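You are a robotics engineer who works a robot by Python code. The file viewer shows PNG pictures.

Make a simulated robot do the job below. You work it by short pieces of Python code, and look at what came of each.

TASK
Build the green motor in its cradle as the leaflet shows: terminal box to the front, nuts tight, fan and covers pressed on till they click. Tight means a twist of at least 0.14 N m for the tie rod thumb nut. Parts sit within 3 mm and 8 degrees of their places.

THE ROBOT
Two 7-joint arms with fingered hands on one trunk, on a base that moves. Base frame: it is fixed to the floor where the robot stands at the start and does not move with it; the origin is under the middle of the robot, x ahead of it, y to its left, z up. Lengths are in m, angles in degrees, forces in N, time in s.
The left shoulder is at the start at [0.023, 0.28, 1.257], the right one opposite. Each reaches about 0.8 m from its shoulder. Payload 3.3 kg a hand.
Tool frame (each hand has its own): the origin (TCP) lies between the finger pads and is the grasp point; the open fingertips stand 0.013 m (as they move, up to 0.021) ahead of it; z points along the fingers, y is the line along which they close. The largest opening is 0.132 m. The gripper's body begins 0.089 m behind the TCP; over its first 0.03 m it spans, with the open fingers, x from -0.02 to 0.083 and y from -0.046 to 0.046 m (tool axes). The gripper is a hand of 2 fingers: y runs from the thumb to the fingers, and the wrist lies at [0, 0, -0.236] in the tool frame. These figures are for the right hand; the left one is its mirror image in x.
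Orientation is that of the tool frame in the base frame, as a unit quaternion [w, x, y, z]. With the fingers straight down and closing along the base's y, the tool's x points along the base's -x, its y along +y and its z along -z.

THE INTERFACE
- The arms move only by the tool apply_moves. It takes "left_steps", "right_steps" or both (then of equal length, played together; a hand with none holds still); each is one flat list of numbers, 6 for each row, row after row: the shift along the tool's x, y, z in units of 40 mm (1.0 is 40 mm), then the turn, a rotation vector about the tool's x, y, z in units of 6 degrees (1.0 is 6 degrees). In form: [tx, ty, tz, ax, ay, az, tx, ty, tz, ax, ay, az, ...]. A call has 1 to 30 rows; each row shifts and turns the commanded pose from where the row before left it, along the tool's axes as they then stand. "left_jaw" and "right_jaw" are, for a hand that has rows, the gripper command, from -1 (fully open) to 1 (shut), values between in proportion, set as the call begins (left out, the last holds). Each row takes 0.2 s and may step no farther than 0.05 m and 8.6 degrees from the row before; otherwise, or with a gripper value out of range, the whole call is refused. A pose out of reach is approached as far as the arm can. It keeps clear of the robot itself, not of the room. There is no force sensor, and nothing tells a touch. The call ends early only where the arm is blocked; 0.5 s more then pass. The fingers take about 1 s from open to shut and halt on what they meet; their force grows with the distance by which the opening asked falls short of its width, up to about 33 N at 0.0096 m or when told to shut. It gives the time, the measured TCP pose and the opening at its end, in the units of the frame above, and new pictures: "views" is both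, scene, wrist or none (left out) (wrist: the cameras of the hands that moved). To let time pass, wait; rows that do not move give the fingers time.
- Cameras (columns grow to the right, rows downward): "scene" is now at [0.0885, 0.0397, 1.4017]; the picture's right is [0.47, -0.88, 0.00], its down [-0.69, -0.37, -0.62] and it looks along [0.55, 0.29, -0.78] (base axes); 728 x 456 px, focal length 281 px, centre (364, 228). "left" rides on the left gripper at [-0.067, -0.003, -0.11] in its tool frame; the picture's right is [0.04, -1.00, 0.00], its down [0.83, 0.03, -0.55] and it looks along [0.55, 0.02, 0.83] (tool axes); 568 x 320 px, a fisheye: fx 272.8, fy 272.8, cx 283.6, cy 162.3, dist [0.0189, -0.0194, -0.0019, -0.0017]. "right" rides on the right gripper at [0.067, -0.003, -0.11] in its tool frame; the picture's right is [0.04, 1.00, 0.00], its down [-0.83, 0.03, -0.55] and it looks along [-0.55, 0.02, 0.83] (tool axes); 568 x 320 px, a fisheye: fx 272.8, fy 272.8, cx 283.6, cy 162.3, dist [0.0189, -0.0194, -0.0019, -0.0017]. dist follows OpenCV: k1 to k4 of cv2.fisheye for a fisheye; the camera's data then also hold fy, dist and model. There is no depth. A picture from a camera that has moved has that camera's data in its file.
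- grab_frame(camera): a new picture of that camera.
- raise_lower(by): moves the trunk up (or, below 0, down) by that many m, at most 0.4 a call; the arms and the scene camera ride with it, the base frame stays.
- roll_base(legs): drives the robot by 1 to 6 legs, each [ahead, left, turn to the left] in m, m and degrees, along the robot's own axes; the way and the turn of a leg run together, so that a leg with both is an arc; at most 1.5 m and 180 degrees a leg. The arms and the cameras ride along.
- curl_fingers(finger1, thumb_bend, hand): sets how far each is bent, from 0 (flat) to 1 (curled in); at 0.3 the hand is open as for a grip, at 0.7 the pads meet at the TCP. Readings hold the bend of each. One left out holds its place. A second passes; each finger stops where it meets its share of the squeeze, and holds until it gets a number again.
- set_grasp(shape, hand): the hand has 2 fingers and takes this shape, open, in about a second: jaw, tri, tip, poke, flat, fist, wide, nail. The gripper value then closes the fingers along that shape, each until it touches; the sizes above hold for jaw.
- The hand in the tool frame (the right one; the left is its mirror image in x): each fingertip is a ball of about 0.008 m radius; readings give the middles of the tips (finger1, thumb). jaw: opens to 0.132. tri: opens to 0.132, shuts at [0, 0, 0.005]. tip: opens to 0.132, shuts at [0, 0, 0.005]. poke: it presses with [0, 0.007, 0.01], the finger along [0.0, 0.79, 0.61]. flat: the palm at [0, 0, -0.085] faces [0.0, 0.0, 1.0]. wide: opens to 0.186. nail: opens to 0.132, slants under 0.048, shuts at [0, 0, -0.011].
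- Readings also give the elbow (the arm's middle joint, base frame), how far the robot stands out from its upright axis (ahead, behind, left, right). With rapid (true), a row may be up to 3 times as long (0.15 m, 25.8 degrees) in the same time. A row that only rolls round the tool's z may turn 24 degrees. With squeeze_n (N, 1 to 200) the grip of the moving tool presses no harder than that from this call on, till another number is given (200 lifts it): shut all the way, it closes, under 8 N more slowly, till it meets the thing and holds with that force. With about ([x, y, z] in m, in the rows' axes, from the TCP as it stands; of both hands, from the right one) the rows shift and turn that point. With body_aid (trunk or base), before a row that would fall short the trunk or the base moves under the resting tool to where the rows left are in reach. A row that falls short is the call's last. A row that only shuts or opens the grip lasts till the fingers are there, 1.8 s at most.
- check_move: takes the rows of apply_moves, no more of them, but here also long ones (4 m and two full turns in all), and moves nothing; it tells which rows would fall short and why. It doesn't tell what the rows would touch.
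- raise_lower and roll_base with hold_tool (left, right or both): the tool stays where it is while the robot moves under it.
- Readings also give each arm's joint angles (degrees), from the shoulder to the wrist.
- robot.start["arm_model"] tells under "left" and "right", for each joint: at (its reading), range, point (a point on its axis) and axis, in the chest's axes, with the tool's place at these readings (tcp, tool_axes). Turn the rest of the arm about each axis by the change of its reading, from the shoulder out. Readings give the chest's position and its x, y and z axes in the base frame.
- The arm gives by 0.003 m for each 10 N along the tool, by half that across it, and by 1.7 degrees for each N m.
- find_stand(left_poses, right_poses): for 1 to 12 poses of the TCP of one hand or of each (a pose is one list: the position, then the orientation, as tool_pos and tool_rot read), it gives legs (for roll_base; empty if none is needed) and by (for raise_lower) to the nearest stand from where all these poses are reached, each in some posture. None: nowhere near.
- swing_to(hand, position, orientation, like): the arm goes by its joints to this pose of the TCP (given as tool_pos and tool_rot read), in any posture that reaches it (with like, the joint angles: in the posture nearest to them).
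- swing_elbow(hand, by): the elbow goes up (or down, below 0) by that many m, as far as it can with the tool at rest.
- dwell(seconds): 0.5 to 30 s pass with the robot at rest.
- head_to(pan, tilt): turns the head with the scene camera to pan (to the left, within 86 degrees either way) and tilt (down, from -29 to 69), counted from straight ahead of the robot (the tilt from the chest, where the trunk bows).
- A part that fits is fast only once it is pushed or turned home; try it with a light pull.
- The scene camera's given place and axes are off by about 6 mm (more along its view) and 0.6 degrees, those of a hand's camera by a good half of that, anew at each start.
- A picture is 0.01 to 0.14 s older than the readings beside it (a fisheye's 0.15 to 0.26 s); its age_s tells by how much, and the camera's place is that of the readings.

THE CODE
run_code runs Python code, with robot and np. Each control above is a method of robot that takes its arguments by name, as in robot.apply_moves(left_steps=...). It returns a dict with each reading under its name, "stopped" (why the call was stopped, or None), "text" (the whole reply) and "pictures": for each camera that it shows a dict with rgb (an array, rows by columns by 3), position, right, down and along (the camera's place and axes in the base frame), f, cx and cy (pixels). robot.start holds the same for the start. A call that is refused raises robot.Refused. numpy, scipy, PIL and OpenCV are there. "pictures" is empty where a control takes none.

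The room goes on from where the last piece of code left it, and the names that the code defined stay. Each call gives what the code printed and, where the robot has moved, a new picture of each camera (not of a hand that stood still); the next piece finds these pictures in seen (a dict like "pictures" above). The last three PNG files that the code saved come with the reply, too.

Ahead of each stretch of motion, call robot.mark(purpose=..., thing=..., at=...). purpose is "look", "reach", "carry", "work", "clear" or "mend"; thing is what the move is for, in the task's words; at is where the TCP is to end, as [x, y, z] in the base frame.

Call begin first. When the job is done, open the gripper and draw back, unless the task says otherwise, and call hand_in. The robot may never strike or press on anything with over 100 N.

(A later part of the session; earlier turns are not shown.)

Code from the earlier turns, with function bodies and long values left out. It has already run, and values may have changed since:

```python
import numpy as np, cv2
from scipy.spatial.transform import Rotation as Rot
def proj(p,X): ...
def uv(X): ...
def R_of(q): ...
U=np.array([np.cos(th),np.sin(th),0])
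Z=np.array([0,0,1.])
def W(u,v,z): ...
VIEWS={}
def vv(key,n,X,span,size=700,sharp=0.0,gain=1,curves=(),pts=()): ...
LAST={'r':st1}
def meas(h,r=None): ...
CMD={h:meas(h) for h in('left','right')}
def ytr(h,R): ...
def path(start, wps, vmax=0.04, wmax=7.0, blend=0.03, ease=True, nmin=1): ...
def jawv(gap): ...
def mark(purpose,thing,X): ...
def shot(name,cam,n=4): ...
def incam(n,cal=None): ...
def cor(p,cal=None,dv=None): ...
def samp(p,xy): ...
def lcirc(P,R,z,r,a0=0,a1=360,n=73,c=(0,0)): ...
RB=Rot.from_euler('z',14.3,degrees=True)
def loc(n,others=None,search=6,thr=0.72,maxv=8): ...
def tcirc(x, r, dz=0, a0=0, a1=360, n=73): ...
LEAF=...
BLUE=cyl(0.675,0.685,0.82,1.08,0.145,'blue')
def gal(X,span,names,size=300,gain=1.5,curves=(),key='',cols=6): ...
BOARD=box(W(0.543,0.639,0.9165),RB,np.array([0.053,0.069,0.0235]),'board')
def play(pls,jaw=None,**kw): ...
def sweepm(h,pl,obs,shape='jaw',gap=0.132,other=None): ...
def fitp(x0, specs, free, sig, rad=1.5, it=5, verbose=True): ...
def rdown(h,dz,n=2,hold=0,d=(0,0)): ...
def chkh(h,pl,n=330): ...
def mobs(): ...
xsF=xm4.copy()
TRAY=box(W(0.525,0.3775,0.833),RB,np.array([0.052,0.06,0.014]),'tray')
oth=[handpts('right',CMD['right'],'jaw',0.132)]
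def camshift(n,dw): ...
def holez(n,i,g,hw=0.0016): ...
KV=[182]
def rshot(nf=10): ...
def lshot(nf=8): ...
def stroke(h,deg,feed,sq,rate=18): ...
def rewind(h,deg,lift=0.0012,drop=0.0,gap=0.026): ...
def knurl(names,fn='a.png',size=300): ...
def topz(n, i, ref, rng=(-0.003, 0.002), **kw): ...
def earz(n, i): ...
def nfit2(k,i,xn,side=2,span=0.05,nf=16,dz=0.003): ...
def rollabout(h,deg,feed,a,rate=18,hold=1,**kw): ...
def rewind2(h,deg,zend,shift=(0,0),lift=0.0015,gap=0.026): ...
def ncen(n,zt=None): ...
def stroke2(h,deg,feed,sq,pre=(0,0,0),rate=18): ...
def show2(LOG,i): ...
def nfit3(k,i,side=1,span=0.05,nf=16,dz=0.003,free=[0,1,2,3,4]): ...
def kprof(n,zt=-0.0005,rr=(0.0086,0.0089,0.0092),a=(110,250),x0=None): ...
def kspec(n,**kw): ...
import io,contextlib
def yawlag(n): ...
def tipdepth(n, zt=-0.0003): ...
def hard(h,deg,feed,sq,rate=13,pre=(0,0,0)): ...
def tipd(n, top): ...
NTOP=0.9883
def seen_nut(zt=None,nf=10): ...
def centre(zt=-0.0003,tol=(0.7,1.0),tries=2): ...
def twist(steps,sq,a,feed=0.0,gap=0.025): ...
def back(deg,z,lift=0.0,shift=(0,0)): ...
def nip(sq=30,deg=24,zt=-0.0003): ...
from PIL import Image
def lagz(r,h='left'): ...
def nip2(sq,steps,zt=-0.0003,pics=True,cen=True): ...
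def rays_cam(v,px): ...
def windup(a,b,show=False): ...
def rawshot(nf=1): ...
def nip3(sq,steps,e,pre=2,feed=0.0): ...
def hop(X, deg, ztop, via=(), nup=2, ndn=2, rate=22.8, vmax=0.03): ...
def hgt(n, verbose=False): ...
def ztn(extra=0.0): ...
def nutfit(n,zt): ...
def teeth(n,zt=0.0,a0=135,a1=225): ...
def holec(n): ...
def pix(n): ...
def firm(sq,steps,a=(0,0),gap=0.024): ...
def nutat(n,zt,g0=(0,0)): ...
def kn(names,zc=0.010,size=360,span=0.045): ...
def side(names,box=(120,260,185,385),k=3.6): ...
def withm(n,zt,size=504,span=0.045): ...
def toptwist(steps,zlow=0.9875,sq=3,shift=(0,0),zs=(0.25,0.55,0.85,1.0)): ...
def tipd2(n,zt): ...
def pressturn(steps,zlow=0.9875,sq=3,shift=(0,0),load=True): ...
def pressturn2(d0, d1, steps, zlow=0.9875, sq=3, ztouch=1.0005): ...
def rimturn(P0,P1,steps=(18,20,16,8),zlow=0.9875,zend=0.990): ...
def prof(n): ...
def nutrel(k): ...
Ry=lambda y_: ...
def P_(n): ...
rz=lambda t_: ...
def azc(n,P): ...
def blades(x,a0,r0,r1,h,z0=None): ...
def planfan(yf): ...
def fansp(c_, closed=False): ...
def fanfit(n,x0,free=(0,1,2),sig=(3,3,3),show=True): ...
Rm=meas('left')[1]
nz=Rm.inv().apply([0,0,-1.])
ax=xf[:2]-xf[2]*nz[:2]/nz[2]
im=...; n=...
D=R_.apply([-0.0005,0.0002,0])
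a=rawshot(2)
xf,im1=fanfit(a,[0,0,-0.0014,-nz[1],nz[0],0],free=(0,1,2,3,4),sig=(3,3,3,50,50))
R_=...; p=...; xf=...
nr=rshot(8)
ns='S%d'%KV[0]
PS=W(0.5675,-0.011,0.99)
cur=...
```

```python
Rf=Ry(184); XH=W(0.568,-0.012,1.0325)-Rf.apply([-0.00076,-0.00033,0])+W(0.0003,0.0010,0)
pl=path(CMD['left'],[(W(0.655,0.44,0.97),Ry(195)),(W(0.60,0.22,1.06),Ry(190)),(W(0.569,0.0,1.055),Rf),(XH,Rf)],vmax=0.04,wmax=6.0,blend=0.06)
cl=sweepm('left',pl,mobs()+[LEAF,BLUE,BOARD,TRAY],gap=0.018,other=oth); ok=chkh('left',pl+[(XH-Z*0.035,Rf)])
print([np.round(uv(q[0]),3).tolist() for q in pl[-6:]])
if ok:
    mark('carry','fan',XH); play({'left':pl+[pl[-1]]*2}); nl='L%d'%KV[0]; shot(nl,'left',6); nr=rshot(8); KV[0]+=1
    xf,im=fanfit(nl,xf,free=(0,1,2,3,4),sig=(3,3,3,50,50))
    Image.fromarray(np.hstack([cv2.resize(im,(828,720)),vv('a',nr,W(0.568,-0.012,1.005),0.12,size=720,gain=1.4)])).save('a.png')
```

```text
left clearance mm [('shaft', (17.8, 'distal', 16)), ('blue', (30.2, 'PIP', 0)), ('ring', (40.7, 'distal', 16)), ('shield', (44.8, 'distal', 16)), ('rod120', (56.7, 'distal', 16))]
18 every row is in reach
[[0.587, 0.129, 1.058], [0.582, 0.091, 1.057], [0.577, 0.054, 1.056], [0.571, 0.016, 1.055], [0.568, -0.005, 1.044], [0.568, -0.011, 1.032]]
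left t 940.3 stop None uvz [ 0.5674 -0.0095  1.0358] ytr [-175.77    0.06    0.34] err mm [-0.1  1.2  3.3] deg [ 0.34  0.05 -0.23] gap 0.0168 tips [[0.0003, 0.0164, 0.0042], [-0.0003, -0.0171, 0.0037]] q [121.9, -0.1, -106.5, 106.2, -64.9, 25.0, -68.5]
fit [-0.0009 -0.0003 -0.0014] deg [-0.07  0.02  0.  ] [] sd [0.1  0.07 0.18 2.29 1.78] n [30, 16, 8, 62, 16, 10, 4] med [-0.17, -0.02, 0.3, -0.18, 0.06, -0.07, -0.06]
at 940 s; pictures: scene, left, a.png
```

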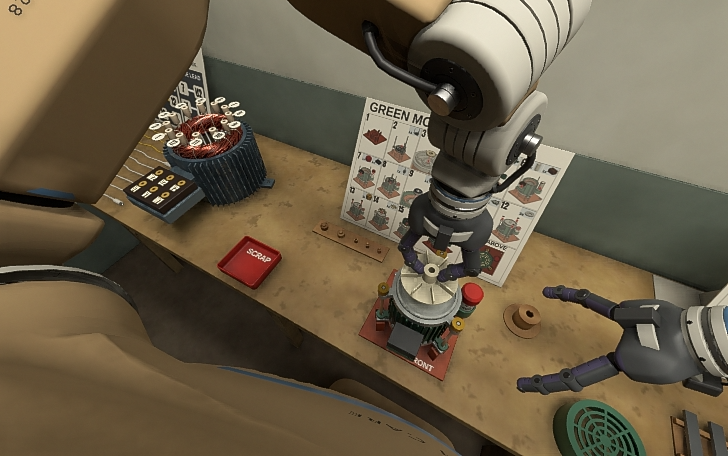

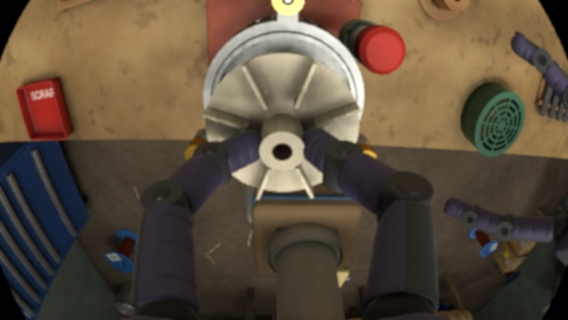

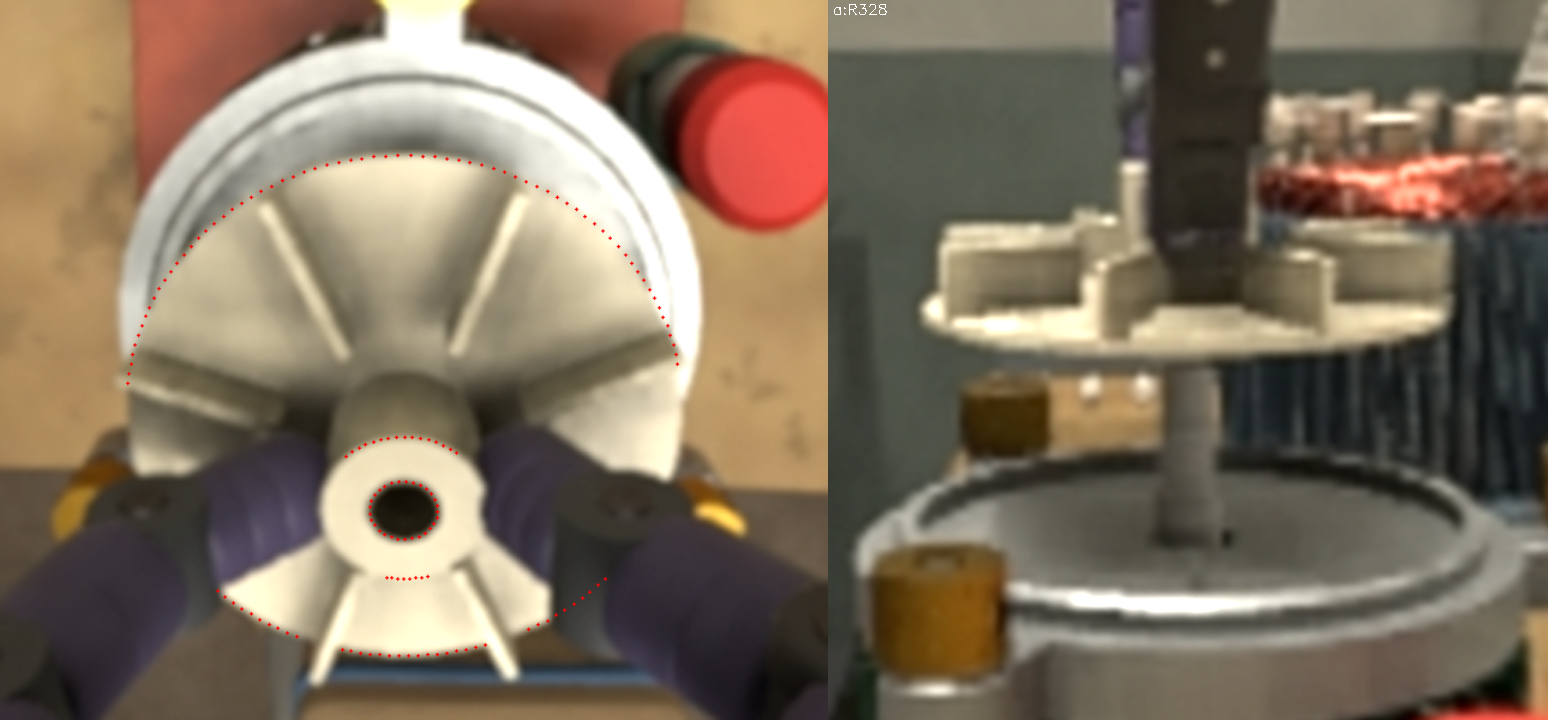

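```python
def shield_t(n,a0=100,a1=260,skip=12):
    # centre of the shield's flange top in the tool frame
    c_=incam(n); rd=VIEWS[n]['read']; p0=np.array(rd['left_tool_pos']); R0=R_of(rd['left_tool_rot']); nz=R0.inv().apply([0,0,-1.])
    x=np.r_[R0.inv().apply(W(0.568,-0.012,0.9737)-p0),-nz[1],nz[0],0]
    sp=[(c_,lambda x:tcirc(x,0.0559,0,a0,158,30),{}),(c_,lambda x:tcirc(x,0.0559,0,202,a1,30),{})]
    with contextlib.redirect_stdout(io.StringIO()): x=fitp(x,sp,[0,1,2],[3,3,1.5],rad=3,verbose=False)
    x=fitp(x,sp,[0,1,2],[3,3,1.5],rad=1.5); return x,nz,sp,c_
def fanoff(nl,nr,xf):
    xs,nz,sp,c_=shield_t(nl); R0=R_of(VIEWS[nl]['read']['left_tool_rot']); fb=xf[:3]+Rot.from_rotvec([xf[3],xf[4],0]).apply([0,0,0.0238])
    d=R0.apply(xs[:3]-fb); print('left cam: shield - fan bottom (u,v,z) mm',np.round(uv(d)*1e3,2),' fan bottom z',round(0.9737-d[2],4))
    zf=0.9737-d[2]; pr=cor(nr)
    def silh(z,r,ch,w=0.0005):
        # angular middle of a round thing's two side edges, as a sideways offset from the nominal axis
        C=W(0.568,-0.012,z); v_=C-pr['position']; v_[2]=0; e=np.cross(v_,Z); e/=np.linalg.norm(e); e*=np.sign(e@U); out=[]
        for sg in(-1,1):
            rr=r/np.sqrt(1-(r/np.linalg.norm(v_))**2); s=np.arange(-0.004,0.004,0.00005); I=np.mean([samp(pr,proj(pr,C+Z*dz+np.outer(sg*(rr+s),e))[None])[0] for dz in(-w,0,w)],0)
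            g=np.linalg.norm(I[16:]-I[:-16],axis=1); k=g.argmax(); wv=np.clip(g-0.6*g[k],0,None)*(np.abs(np.arange(len(g))-k)<25); out.append(sg*(rr+(s[8:-8]*wv).sum()/wv.sum()))
        return round((out[0]+out[1])/2*1e3,2),round((out[1]-out[0])/2*1e3,2),np.round(uv(e)[:2],2)
    print('right cam: disc',silh(zf+0.001,0.0428,None),'shaft',silh(min(0.999,zf-0.011),0.0046,None,0.001))
    return xs,sp,c_
xs,sp,c_=fanoff(nl,nr,xf)
im=cv2.resize(c_['rgb'][0:200,170:400],None,fx=3.5,fy=3.5,interpolation=cv2.INTER_CUBIC)
for s in sp:
    for q in proj(c_,s[1](xs)): cv2.circle(im,(int((q[0]-170+0.5)*3.5),int((q[1]+0.5)*3.5)),1,(255,0,0),-1)
Image.fromarray(im).save('a.png')
```

```text
fit [-0.0014 -0.0013  0.0614] deg [-0.34 -0.06  0.  ] [] sd [0.09 0.07 0.43] n [30, 30] med [0.02, 0.02]
left cam: shield - fan bottom (u,v,z) mm [  0.59  -1.24 -39.01]  fan bottom z 1.0127
right cam: disc (np.float64(-0.17), np.float64(43.63), array([ 1.  , -0.03])) shaft (np.float64(0.26), np.float64(5.12), array([ 1.  , -0.03]))
at 940 s; pictures: a.png
```

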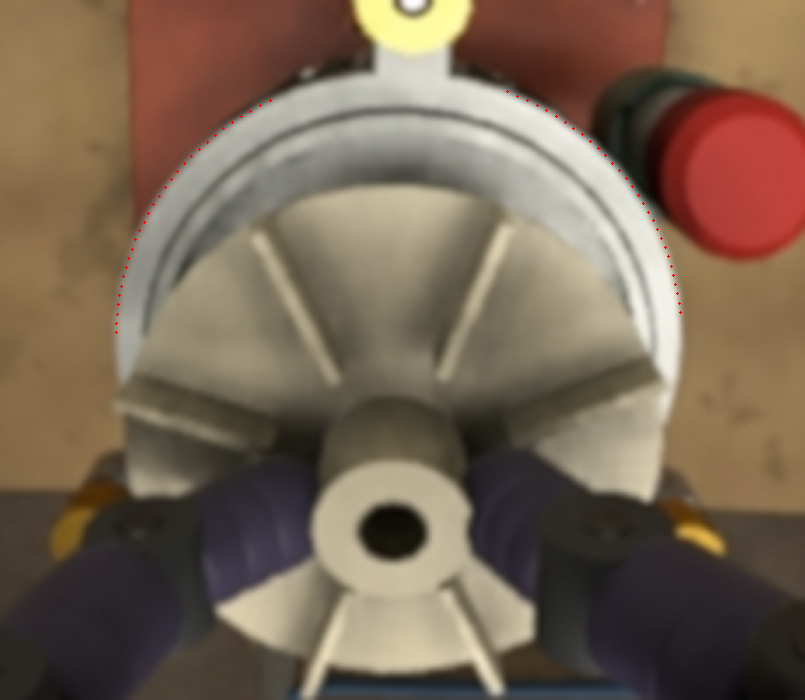

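```python
for n_ in['L314','L319','L320','L291']:
    c_=incam(n_); rd=VIEWS[n_]['read']; p0=np.array(rd['left_tool_pos']); R0=R_of(rd['left_tool_rot']); nz=R0.inv().apply([0,0,-1.])
    x=np.r_[R0.inv().apply(W(0.568,-0.0115,0.9737)-p0),-nz[1],nz[0],0]; yw=ytr('left',R0)[0]
    with contextlib.redirect_stdout(io.StringIO()):
        sp=[(c_,lambda x,a_=a_:tcirc(x,0.0559,0,yw-a_-105,yw-a_-15,24),{}) for a_ in(0,120,240)]
        x=fitp(x,sp,[0,1,2],[3,3,1.5],rad=3,verbose=False); x=fitp(x,sp,[0,1,2],[3,3,1.5],rad=1.5,verbose=False)
        y=x.copy(); y[:3]-=Rot.from_rotvec([x[3],x[4],0]).apply([0,0,0.0293]); y0=y.copy(); sp=[(c_,lambda x:tcirc(x,0.0038,0,0,360,24),{})]
        y=fitp(y,sp,[0,1],[3,3],rad=3,verbose=False); y=fitp(y,sp,[0,1],[3,3],rad=1.5,verbose=False)
    print(n_,'shaft tip - shield centre',np.round(uv(R0.apply(y[:3]-y0[:3]))[:2]*1e3,2))
rdown('left',0.0075,n=2,hold=2,d=(0.0006,-0.0010)); nl='L%d'%KV[0]; shot(nl,'left',6); nr=rshot(8); KV[0]+=1
xf,im=fanfit(nl,xf,free=(0,1,2,3,4),sig=(3,3,3,50,50)); fanoff(nl,nr,xf)
Image.fromarray(np.hstack([cv2.resize(im,(828,720)),vv('a',nr,W(0.568,-0.012,1.005),0.12,size=720,gain=1.4)])).save('a.png')
```

```text
L314 shaft tip - shield centre [ 0.46 -0.39]
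L319 shaft tip - shield centre [0.03 0.26]
L320 shaft tip - shield centre [-0.35  0.47]
L291 shaft tip - shield centre [-0.03 -4.39]
left t 941.2 stop None uvz [ 0.5673 -0.0101  1.0276] ytr [-175.88   -0.06    0.36] err mm [-0.8  1.6  2.6] deg [ 0.36 -0.06 -0.12] gap 0.0168 tips [[0.0003, 0.0164, 0.0042], [-0.0003, -0.0171, 0.0037]] q [120.8, -0.7, -107.1, 106.0, -64.6, 23.9, -68.3]
fit [-0.0009 -0.0004 -0.0014] deg [-0.08 -0.06  0.  ] [] sd [0.09 0.08 0.16 2.48 1.75] n [30, 16, 8, 59, 16, 10, 5] med [-0.21, 0.09, 0.28, -0.15, -0.11, 0.05, 0.01]
fit [-0.001  -0.0016  0.0534] deg [-0.36  0.06  0.  ] [] sd [0.09 0.07 0.41] n [30, 30] med [-0.04, 0.06]
left cam: shield - fan bottom (u,v,z) mm [  0.18  -1.48 -31.  ]  fan bottom z 1.0047
right cam: disc (np.float64(0.74), np.float64(43.82), array([ 1.  , -0.03])) shaft (np.float64(0.38), np.float64(5.23), array([ 1.  , -0.03]))
at 941 s; pictures: scene, left, a.png
```

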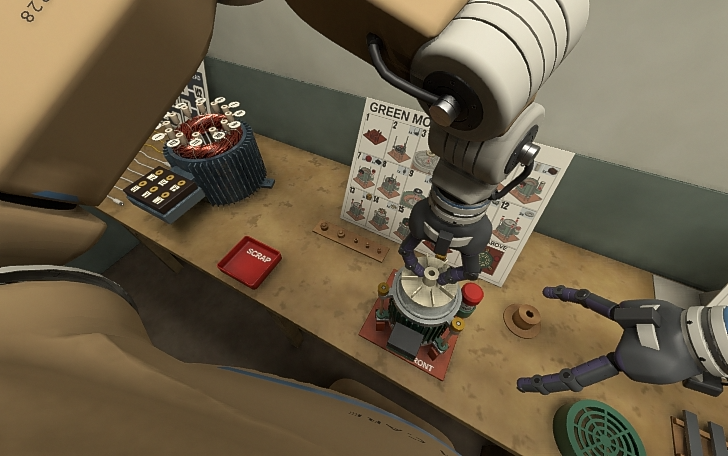

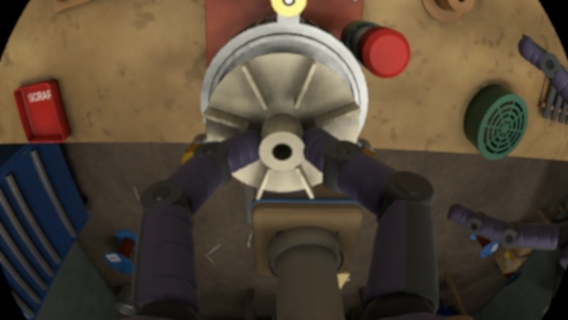

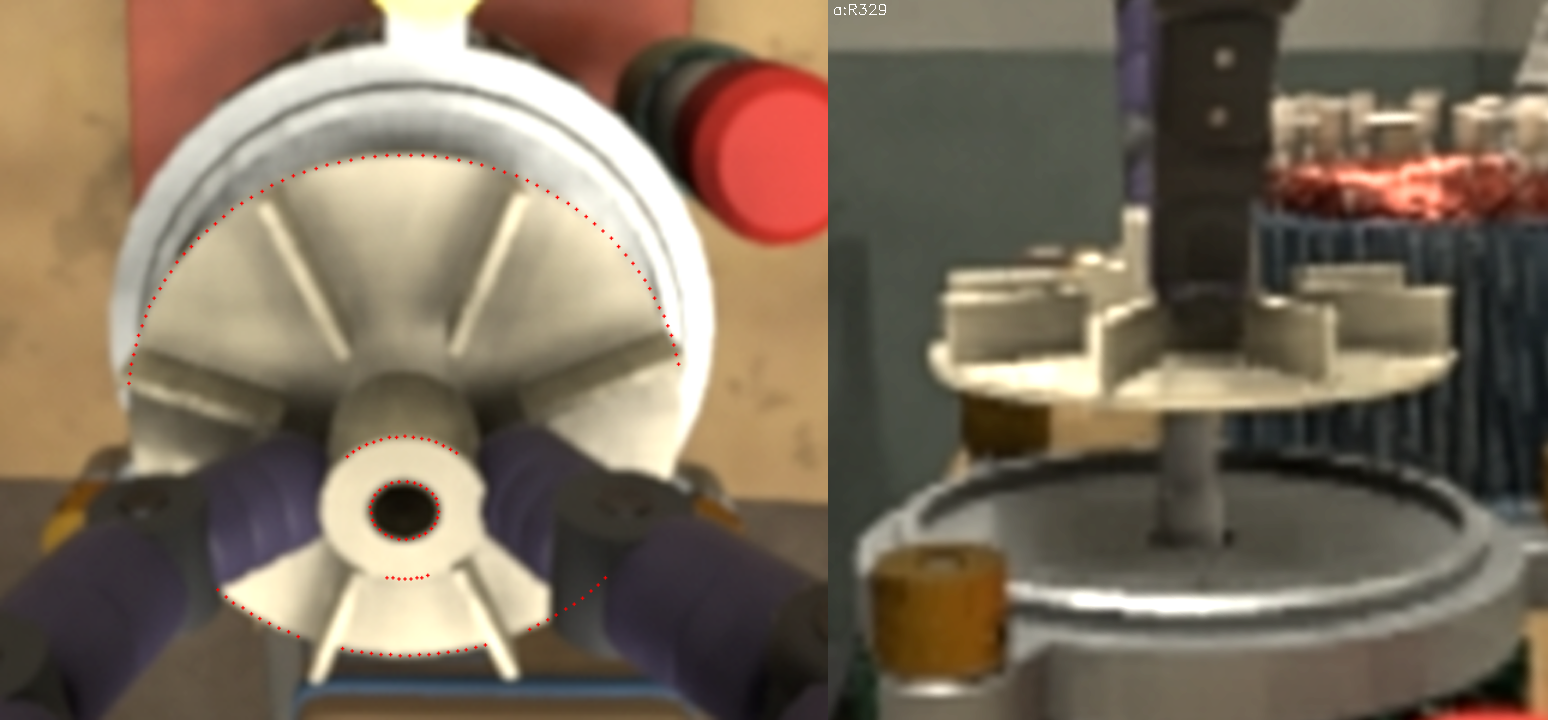

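```python
rdown('left',0.0003,n=1,hold=2,d=(0.0,-0.0013)); nl='L%d'%KV[0]; shot(nl,'left',6); nr=rshot(8); KV[0]+=1
xf,im=fanfit(nl,xf,free=(0,1,2,3,4),sig=(3,3,3,50,50)); fanoff(nl,nr,xf);
```

```text
left t 941.9 stop None uvz [ 0.569  -0.0124  1.0283] ytr [-175.88   -0.06    0.36] err mm [0.8 0.6 3.6] deg [ 0.36 -0.06 -0.12] gap 0.0168 tips [[0.0003, 0.0164, 0.0042], [-0.0003, -0.0171, 0.0037]] q [120.8, -1.0, -107.1, 105.6, -64.6, 24.0, -68.4]
fit [-0.0008 -0.0003 -0.0012] deg [ 0.04 -0.01  0.  ] [] sd [0.09 0.08 0.17 2.36 1.73] n [30, 16, 8, 56, 16, 10, 4] med [-0.17, 0.15, 0.28, -0.01, 0.05, -0.02, -0.07]
fit [-0.0007  0.0002  0.0535] deg [-0.36  0.06  0.  ] [] sd [0.09 0.07 0.45] n [30, 30] med [-0.03, -0.0]
left cam: shield - fan bottom (u,v,z) mm [ -0.09   0.28 -30.99]  fan bottom z 1.0047
right cam: disc (np.float64(0.87), np.float64(43.45), array([ 1.  , -0.03])) shaft (np.float64(0.47), np.float64(4.93), array([ 1.  , -0.03]))
at 942 s; pictures: scene
```

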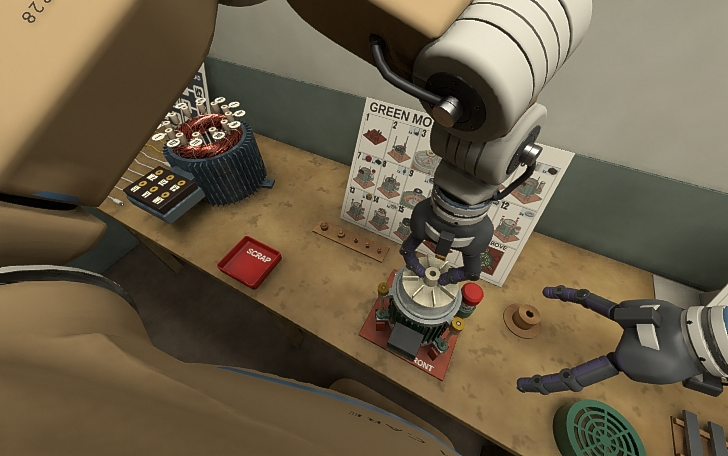

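```python
rdown('left',0.007,n=3,hold=2,d=(-0.0002,0.0)); nl='L%d'%KV[0]; shot(nl,'left',6); nr=rshot(8); KV[0]+=1
xf,im=fanfit(nl,xf,free=(0,1,2,3,4),sig=(3,3,3,50,50)); fanoff(nl,nr,xf)
Image.fromarray(np.hstack([cv2.resize(im,(828,720)),vv('a',nr,W(0.568,-0.012,1.005),0.12,size=720,gain=1.4)])).save('a.png')
```

```text
left t 943.0 stop None uvz [ 0.5666 -0.0122  1.021 ] ytr [-175.88   -0.06    0.36] err mm [-1.3  0.8  3.3] deg [ 0.36 -0.06 -0.12] gap 0.0167 tips [[0.0003, 0.0164, 0.0042], [-0.0003, -0.0171, 0.0037]] q [119.9, -1.3, -107.5, 105.9, -64.3, 22.9, -68.0]
fit [-0.0007 -0.0001 -0.0013] deg [-0.26 -0.13  0.  ] [] sd [0.09 0.07 0.17 2.51 1.67] n [30, 16, 8, 61, 16, 10, 4] med [-0.14, 0.08, 0.2, -0.09, -0.22, -0.0, 0.11]
fit [-0.0017  0.0001  0.0467] deg [-0.36  0.06  0.  ] [] sd [0.08 0.07 0.39] n [30, 30] med [-0.03, 0.05]
left cam: shield - fan bottom (u,v,z) mm [  0.92   0.03 -24.26]  fan bottom z 0.998
right cam: disc (np.float64(0.0), np.float64(43.74), array([ 1.  , -0.03])) shaft (np.float64(1.49), np.float64(3.0), array([ 1.  , -0.03]))
at 943 s; pictures: scene, left, a.png
```

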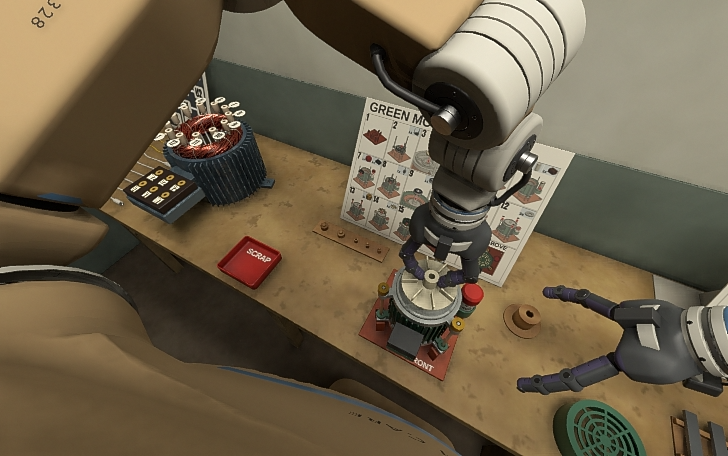

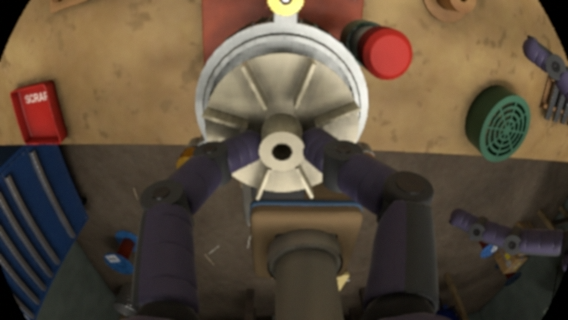

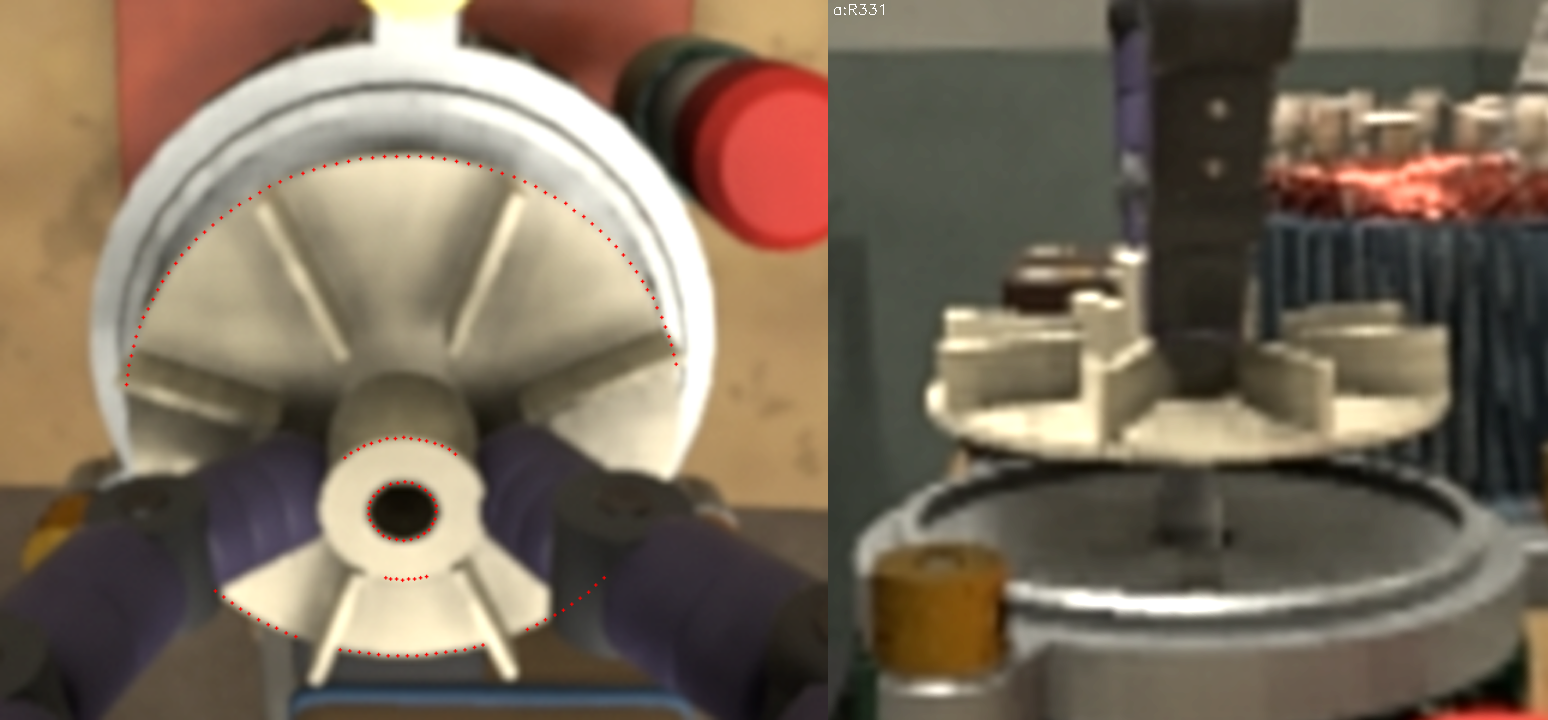

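```python
rdown('left',0.0145,n=4,hold=2,d=(0.0007,0.0)); nl='L%d'%KV[0]; shot(nl,'left',6); nr=rshot(8); KV[0]+=1
xf,im=fanfit(nl,xf,free=(0,1,2,3,4),sig=(3,3,3,50,50)); fanoff(nl,nr,xf)
Image.fromarray(np.hstack([cv2.resize(im,(828,720)),vv('a',nr,W(0.568,-0.012,0.995),0.12,size=720,gain=1.4,curves=[lcirc(W(0.568,-0.012,0.981),RB,0,0.0428,200,340)])])).save('a.png')
```

```text
left t 944.4 stop None uvz [ 0.5679 -0.0116  1.0045] ytr [-175.88    0.04    0.23] err mm [-0.7  1.4  1.3] deg [ 0.23  0.04 -0.12] gap 0.0167 tips [[0.0003, 0.0164, 0.0042], [-0.0003, -0.0171, 0.0037]] q [117.9, -1.8, -108.8, 105.7, -63.6, 20.7, -68.1]
fit [-0.0005 -0.0001 -0.001 ] deg [-0.66 -0.08  0.  ] [] sd [0.09 0.09 0.17 2.84 1.65] n [29, 16, 8, 62, 16, 10, 5] med [-0.36, -0.04, 0.05, -0.03, -0.06, 0.07, 0.12]
fit [-0.0011 -0.      0.0319] deg [-0.23 -0.04  0.  ] [] sd [0.08 0.06 0.33] n [30, 30] med [0.01, 0.05]
left cam: shield - fan bottom (u,v,z) mm [ 0.54 -0.15 -9.08]  fan bottom z 0.9828
right cam: disc (np.float64(0.67), np.float64(44.04), array([ 1.  , -0.03])) shaft (np.float64(-0.69), np.float64(6.38), array([ 1.  , -0.03]))
at 945 s; pictures: scene, left, a.png
```

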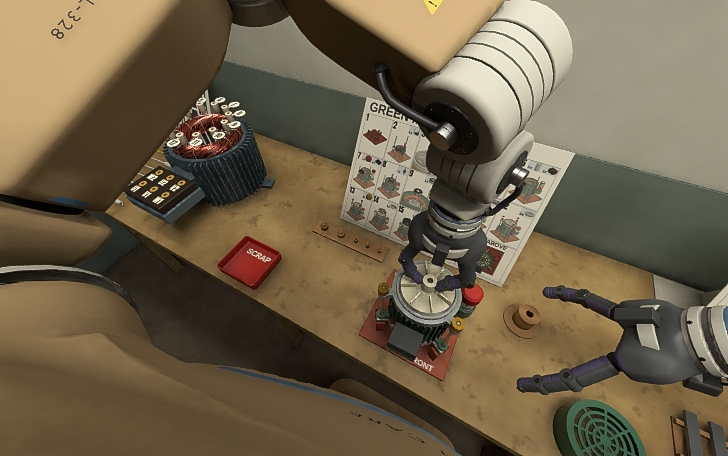

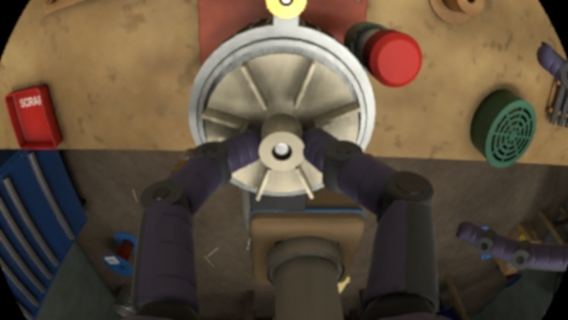

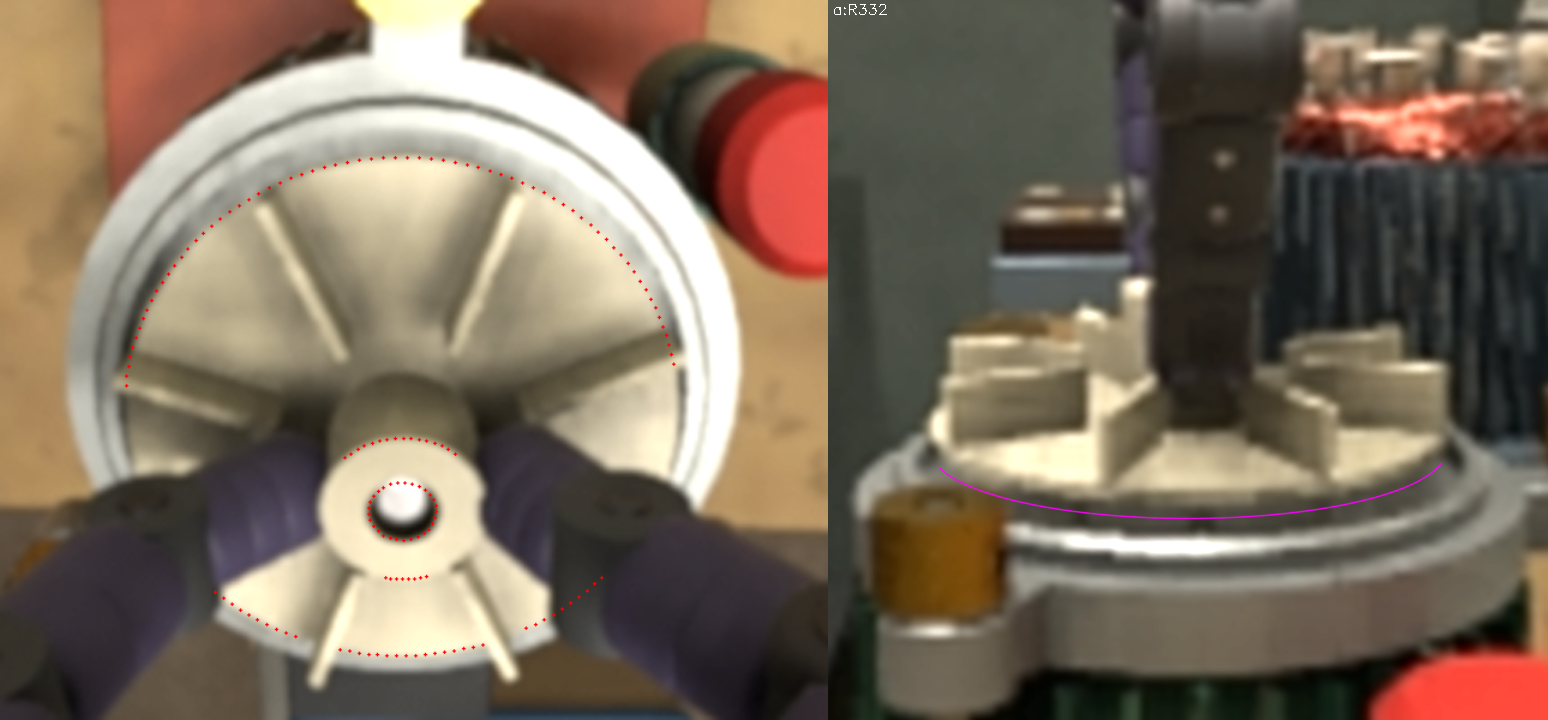

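```python
def fanz(nr):
    # height of the disc's near lower edge from the right camera
    pr=cor(nr); zs=np.arange(0.976,0.990,0.00005); sc=[]
    for z_ in zs:
        C=np.vstack([lcirc(W(0.5686,-0.012,z_),RB,0,0.0428,a0,a1,20) for a0,a1 in[(250,268),(272,300)]]); sc.append((samp(pr,proj(pr,C+Z*0.0005)[None])-samp(pr,proj(pr,C-Z*0.0005)[None]))[0].mean())
    sc=np.array(sc); k=sc.argmax(); w=np.clip(sc-0.6*sc[k],0,None)*(np.abs(np.arange(len(sc))-k)<25); return round(float((zs*w).sum()/w.sum()),5)
print('before',fanz(nr))
mark('work','fan',CMD['left'][0]-Z*0.009); rdown('left',0.009,n=4,hold=1,d=(-0.0003,0.0008)); nl='L%d'%KV[0]; shot(nl,'left',4); nr=rshot(5); KV[0]+=1
xf,im=fanfit(nl,xf,free=(0,1,2,3,4),sig=(3,3,3,50,50)); fanoff(nl,nr,xf); print('pressed',fanz(nr))
Image.fromarray(np.hstack([cv2.resize(im,(828,720)),vv('a',nr,W(0.568,-0.012,0.995),0.12,size=720,gain=1.4,curves=[lcirc(W(0.568,-0.012,0.981),RB,0,0.0428,200,340)])])).save('a.png')
```

```text
before 0.97607
left t 945.7 stop None uvz [ 0.5673 -0.0125  1.0022] ytr [-175.77   -0.17    0.38] err mm [-1.  -0.3  8. ] deg [ 0.38 -0.17 -0.23] gap 0.0189 tips [[0.0003, 0.0164, 0.0042], [-0.0001, -0.0152, 0.0041]] q [117.5, -1.8, -109.0, 105.7, -63.5, 20.1, -68.1]
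fit [-0.0006  0.0003 -0.0027] deg [-0.25  0.29  0.  ] [] sd [0.1  0.09 0.18 2.77 1.71] n [28, 16, 8, 63, 16, 10, 5] med [-0.25, 0.01, 0.08, -0.06, 0.12, -0.07, -0.05]
fit [-0.0011 -0.      0.0293] deg [-0.38  0.17  0.  ] [] sd [0.08 0.06 0.33] n [30, 30] med [0.01, -0.01]
left cam: shield - fan bottom (u,v,z) mm [ 0.65 -0.49 -8.17]  fan bottom z 0.9819
right cam: disc (np.float64(0.75), np.float64(44.34), array([ 1.  , -0.04])) shaft (np.float64(3.25), np.float64(4.8), array([ 1.  , -0.04]))
pressed 0.97607
at 946 s; pictures: scene, a.png
```

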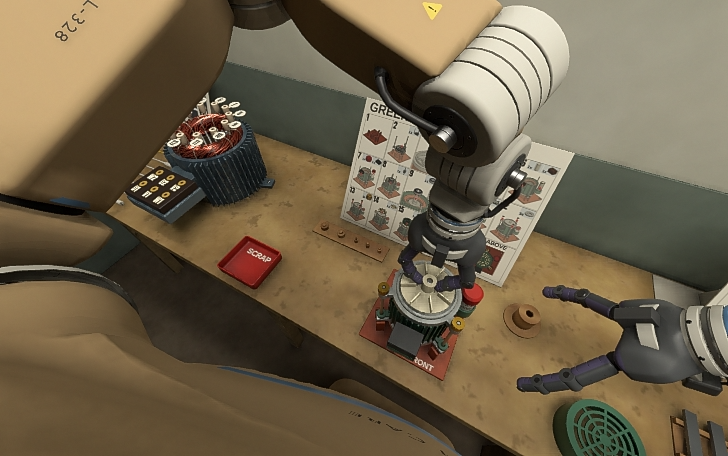

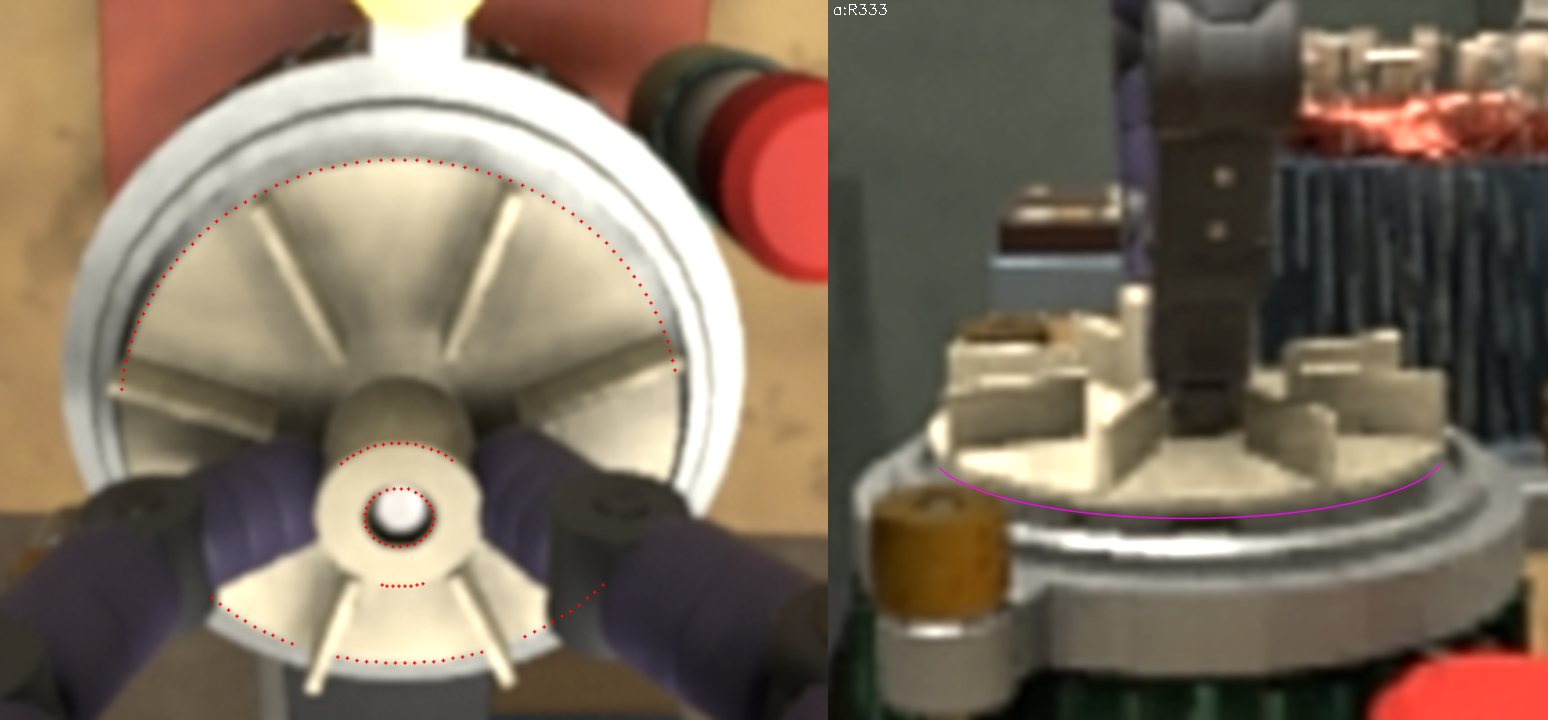

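```python
def vshift(a,b,X,half=(0.012,0.004)):
    # upward shift (mm) of the patch round X from view a to view b (same resting camera)
    pr=cor(a); C=np.array(X); v_=C-pr['position']; v_[2]=0; e=np.cross(v_,Z); e/=np.linalg.norm(e)
    gs=np.arange(-half[0],half[0],0.0003); gz=np.arange(-half[1],half[1],0.0002); G=C+gs[None,:,None]*e+gz[:,None,None]*Z
    def get(n,dz,ds):
        q=dict(pr); q['rgb']=VIEWS[n]['rgb']; q.pop('flt',None); m=proj(pr,(G+Z*dz+e*ds).reshape(-1,3)).reshape(G.shape[:2]+(2,)).astype(np.float32)
        I=cv2.remap(VIEWS[n]['rgb'].astype(np.float32),m[...,0],m[...,1],cv2.INTER_CUBIC).mean(2); I=np.gradient(cv2.GaussianBlur(I,(0,0),1),axis=0); return I/np.linalg.norm(I)
    A_=get(a,0,0); b_=max((float((A_*get(b,dz,ds)).sum()),dz,ds) for dz in np.arange(-0.008,0.0081,0.0005) for ds in(-0.001,0,0.001))
    b_=max((float((A_*get(b,b_[1]+dz,b_[2]+ds)).sum()),b_[1]+dz,b_[2]+ds) for dz in np.arange(-0.0005,0.00051,0.00005) for ds in(-0.0005,0,0.0005)); return round(b_[1]*1e3,2),round(b_[0],2)
FP=[W(0.598,-0.012,0.9935),W(0.5385,-0.012,0.9935),W(0.568,-0.053,0.9838)]; REF=W(0.5325,-0.081,0.972)
def fanmove(a,b): print(a,b,'fan',[vshift(a,b,X_) for X_ in FP],'ear',vshift(a,b,REF,(0.007,0.008)))
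fanmove('R332','R333'); r0_=nr
rdown('left',0.0025,n=2,hold=0); nr=rshot(5); KV[0]+=1; fanmove(r0_,nr)
```

```text
R332 R333 fan [(np.float64(-1.4), 0.74), (np.float64(-1.3), 0.87), (np.float64(-1.25), 0.85)] ear (np.float64(-0.05), 0.98)
left t 946.4 stop None uvz [ 0.5678 -0.0126  1.0018] ytr [-175.88   -0.17    0.38] err mm [-0.5 -0.4 10.1] deg [ 0.38 -0.17 -0.12] gap 0.0197 tips [[0.0004, 0.0159, 0.0045], [0.0, -0.0165, 0.0027]] q [117.4, -1.8, -109.1, 105.5, -63.4, 20.1, -68.3]
R333 R334 fan [(np.float64(-0.05), 0.93), (np.float64(-0.05), 0.97), (np.float64(0.0), 0.97)] ear (np.float64(0.0), 0.97)
at 947 s; pictures: scene
```

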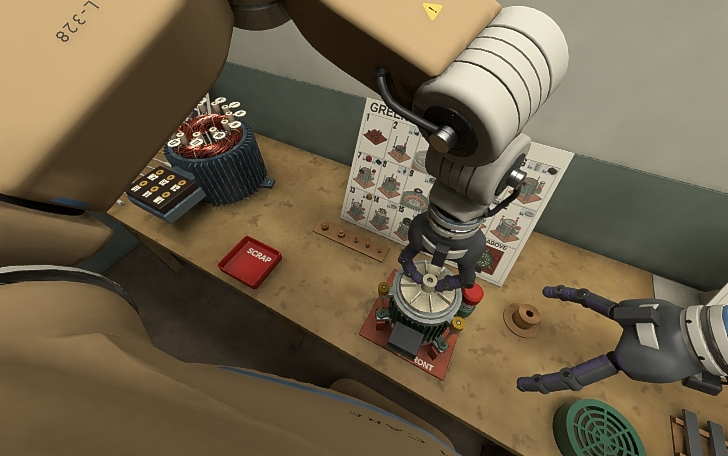

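```python
p,R_=CMD['left']; r0_=nr
play({'left':[(p+W(0.0001,-0.0002*k_,z_),R_) for k_,z_ in enumerate((0.004,0.008,0.011,0.0135,0.0155,0.0155))]},squeeze_n=4); nr=rshot(5); nl='L%d'%KV[0]; shot(nl,'left',3); KV[0]+=1; fanmove(r0_,nr)
xf,im=fanfit(nl,xf+np.r_[0,0,0.003,0,0,0],free=(0,1,2,3,4),sig=(3,3,3,50,50))
Image.fromarray(np.hstack([cv2.resize(im,(828,720)),vv('a',nr,W(0.568,-0.012,0.995),0.12,size=720,gain=1.4,curves=[lcirc(W(0.568,-0.012,0.981),RB,0,0.0428,200,340)])])).save('a.png')
```

```text
left t 948.1 stop None uvz [ 0.5682 -0.0122  1.0084] ytr [-175.88   -0.08    0.24] err mm [-0.2  1.   1.2] deg [ 0.24 -0.08 -0.12] gap 0.017 tips [[0.0, 0.0152, 0.0054], [-0.0002, -0.0166, 0.0045]] q [118.3, -1.6, -108.3, 105.8, -64.0, 21.1, -68.1]
R334 R335 fan [(np.float64(-0.1), 0.9), (np.float64(0.0), 0.99), (np.float64(0.0), 0.95)] ear (np.float64(0.0), 0.98)
fit [-0.0005  0.      0.0034] deg [-1.11  0.65  0.  ] [] sd [0.11 0.09 0.2  2.96 1.8 ] n [25, 16, 8, 65, 16, 9, 6] med [-0.13, -0.06, 0.05, 0.02, 0.04, -0.01, -0.11]
at 948 s; pictures: scene, left, a.png
```

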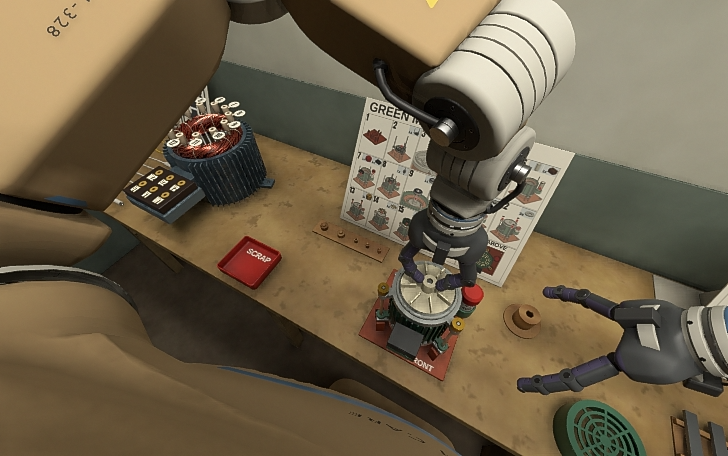

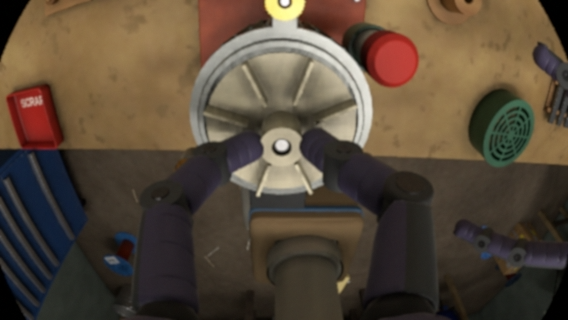

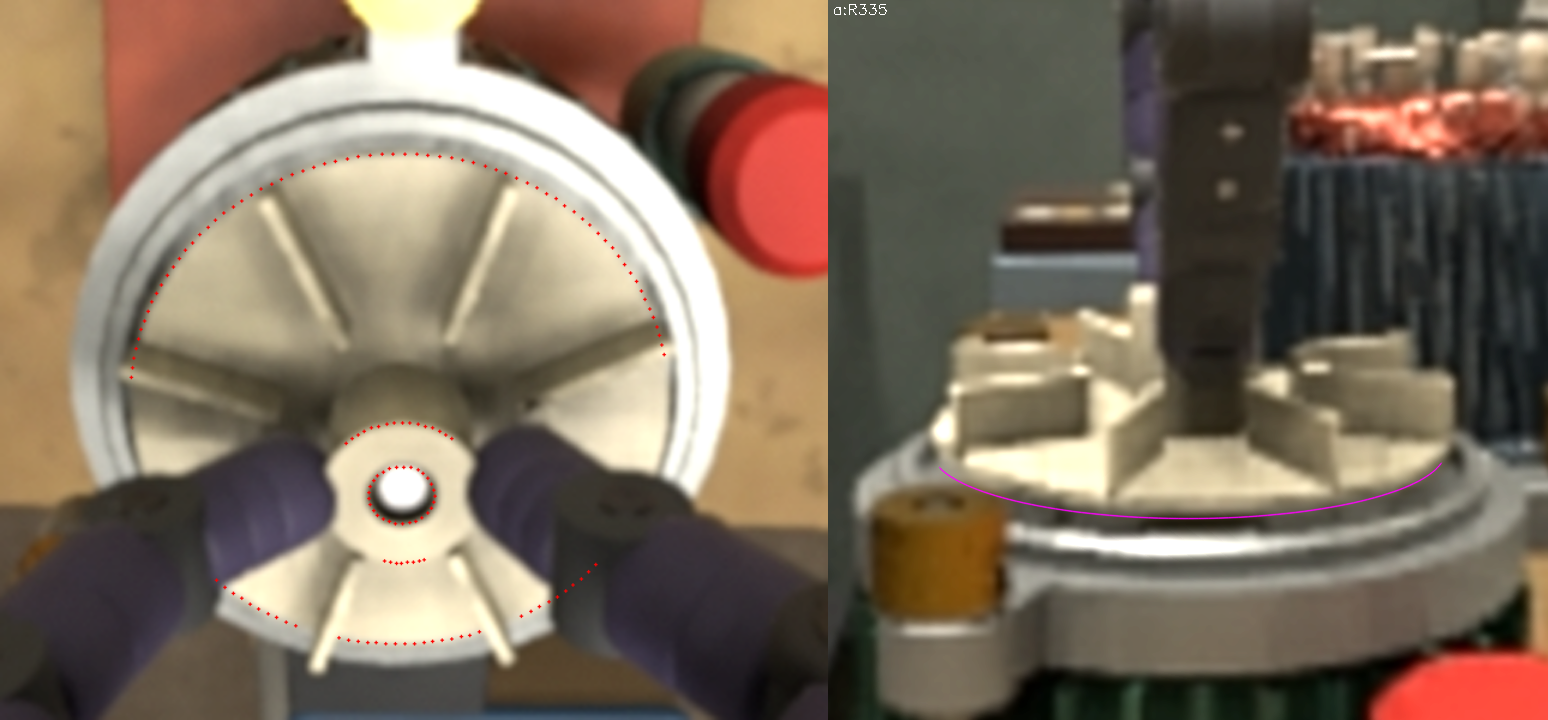

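```python
PCV=W(0.515,-0.335,0.845); cand=[]
for n,v in VIEWS.items():
    try:
        d=PCV-np.array(v['position']); px=proj(v,PCV)
        if 'cam' in v and d@np.array(v['along'])>0 and 30<px[0]<v['rgb'].shape[1]-30 and 20<px[1]<v['rgb'].shape[0]-20: cand.append((round(float(np.linalg.norm(d)),3),n))
    except Exception as e: pass
print(sorted(cand)[:30])
ns_=[c_[1] for c_ in sorted(cand)[:10]]+['S327','L328']
Image.fromarray(gal(PCV,0.16,ns_,size=360,gain=1.6,cols=4)).save('a.png')
```

```text
[(0.227, 'R57'), (0.227, 'R61'), (0.227, 'R62'), (0.227, 'R63'), (0.227, 'R64'), (0.228, 'R56'), (0.228, 'R58'), (0.271, 'R55'), (0.272, 'R51'), (0.305, 'R77'), (0.305, 'R78'), (0.305, 'R79'), (0.305, 'R80'), (0.305, 'R81'), (0.306, 'R82'), (0.306, 'R83'), (0.306, 'R84'), (0.313, 'R13'), (0.313, 'R8'), (0.314, 'R21'), (0.379, 'L294'), (0.38, 'L309'), (0.381, 'L58'), (0.382, 'L299'), (0.382, 'L300'), (0.387, 'L303'), (0.387, 'L304'), (0.388, 'L298'), (0.388, 'L302'), (0.394, 'L83')]
at 948 s; pictures: a.png
```

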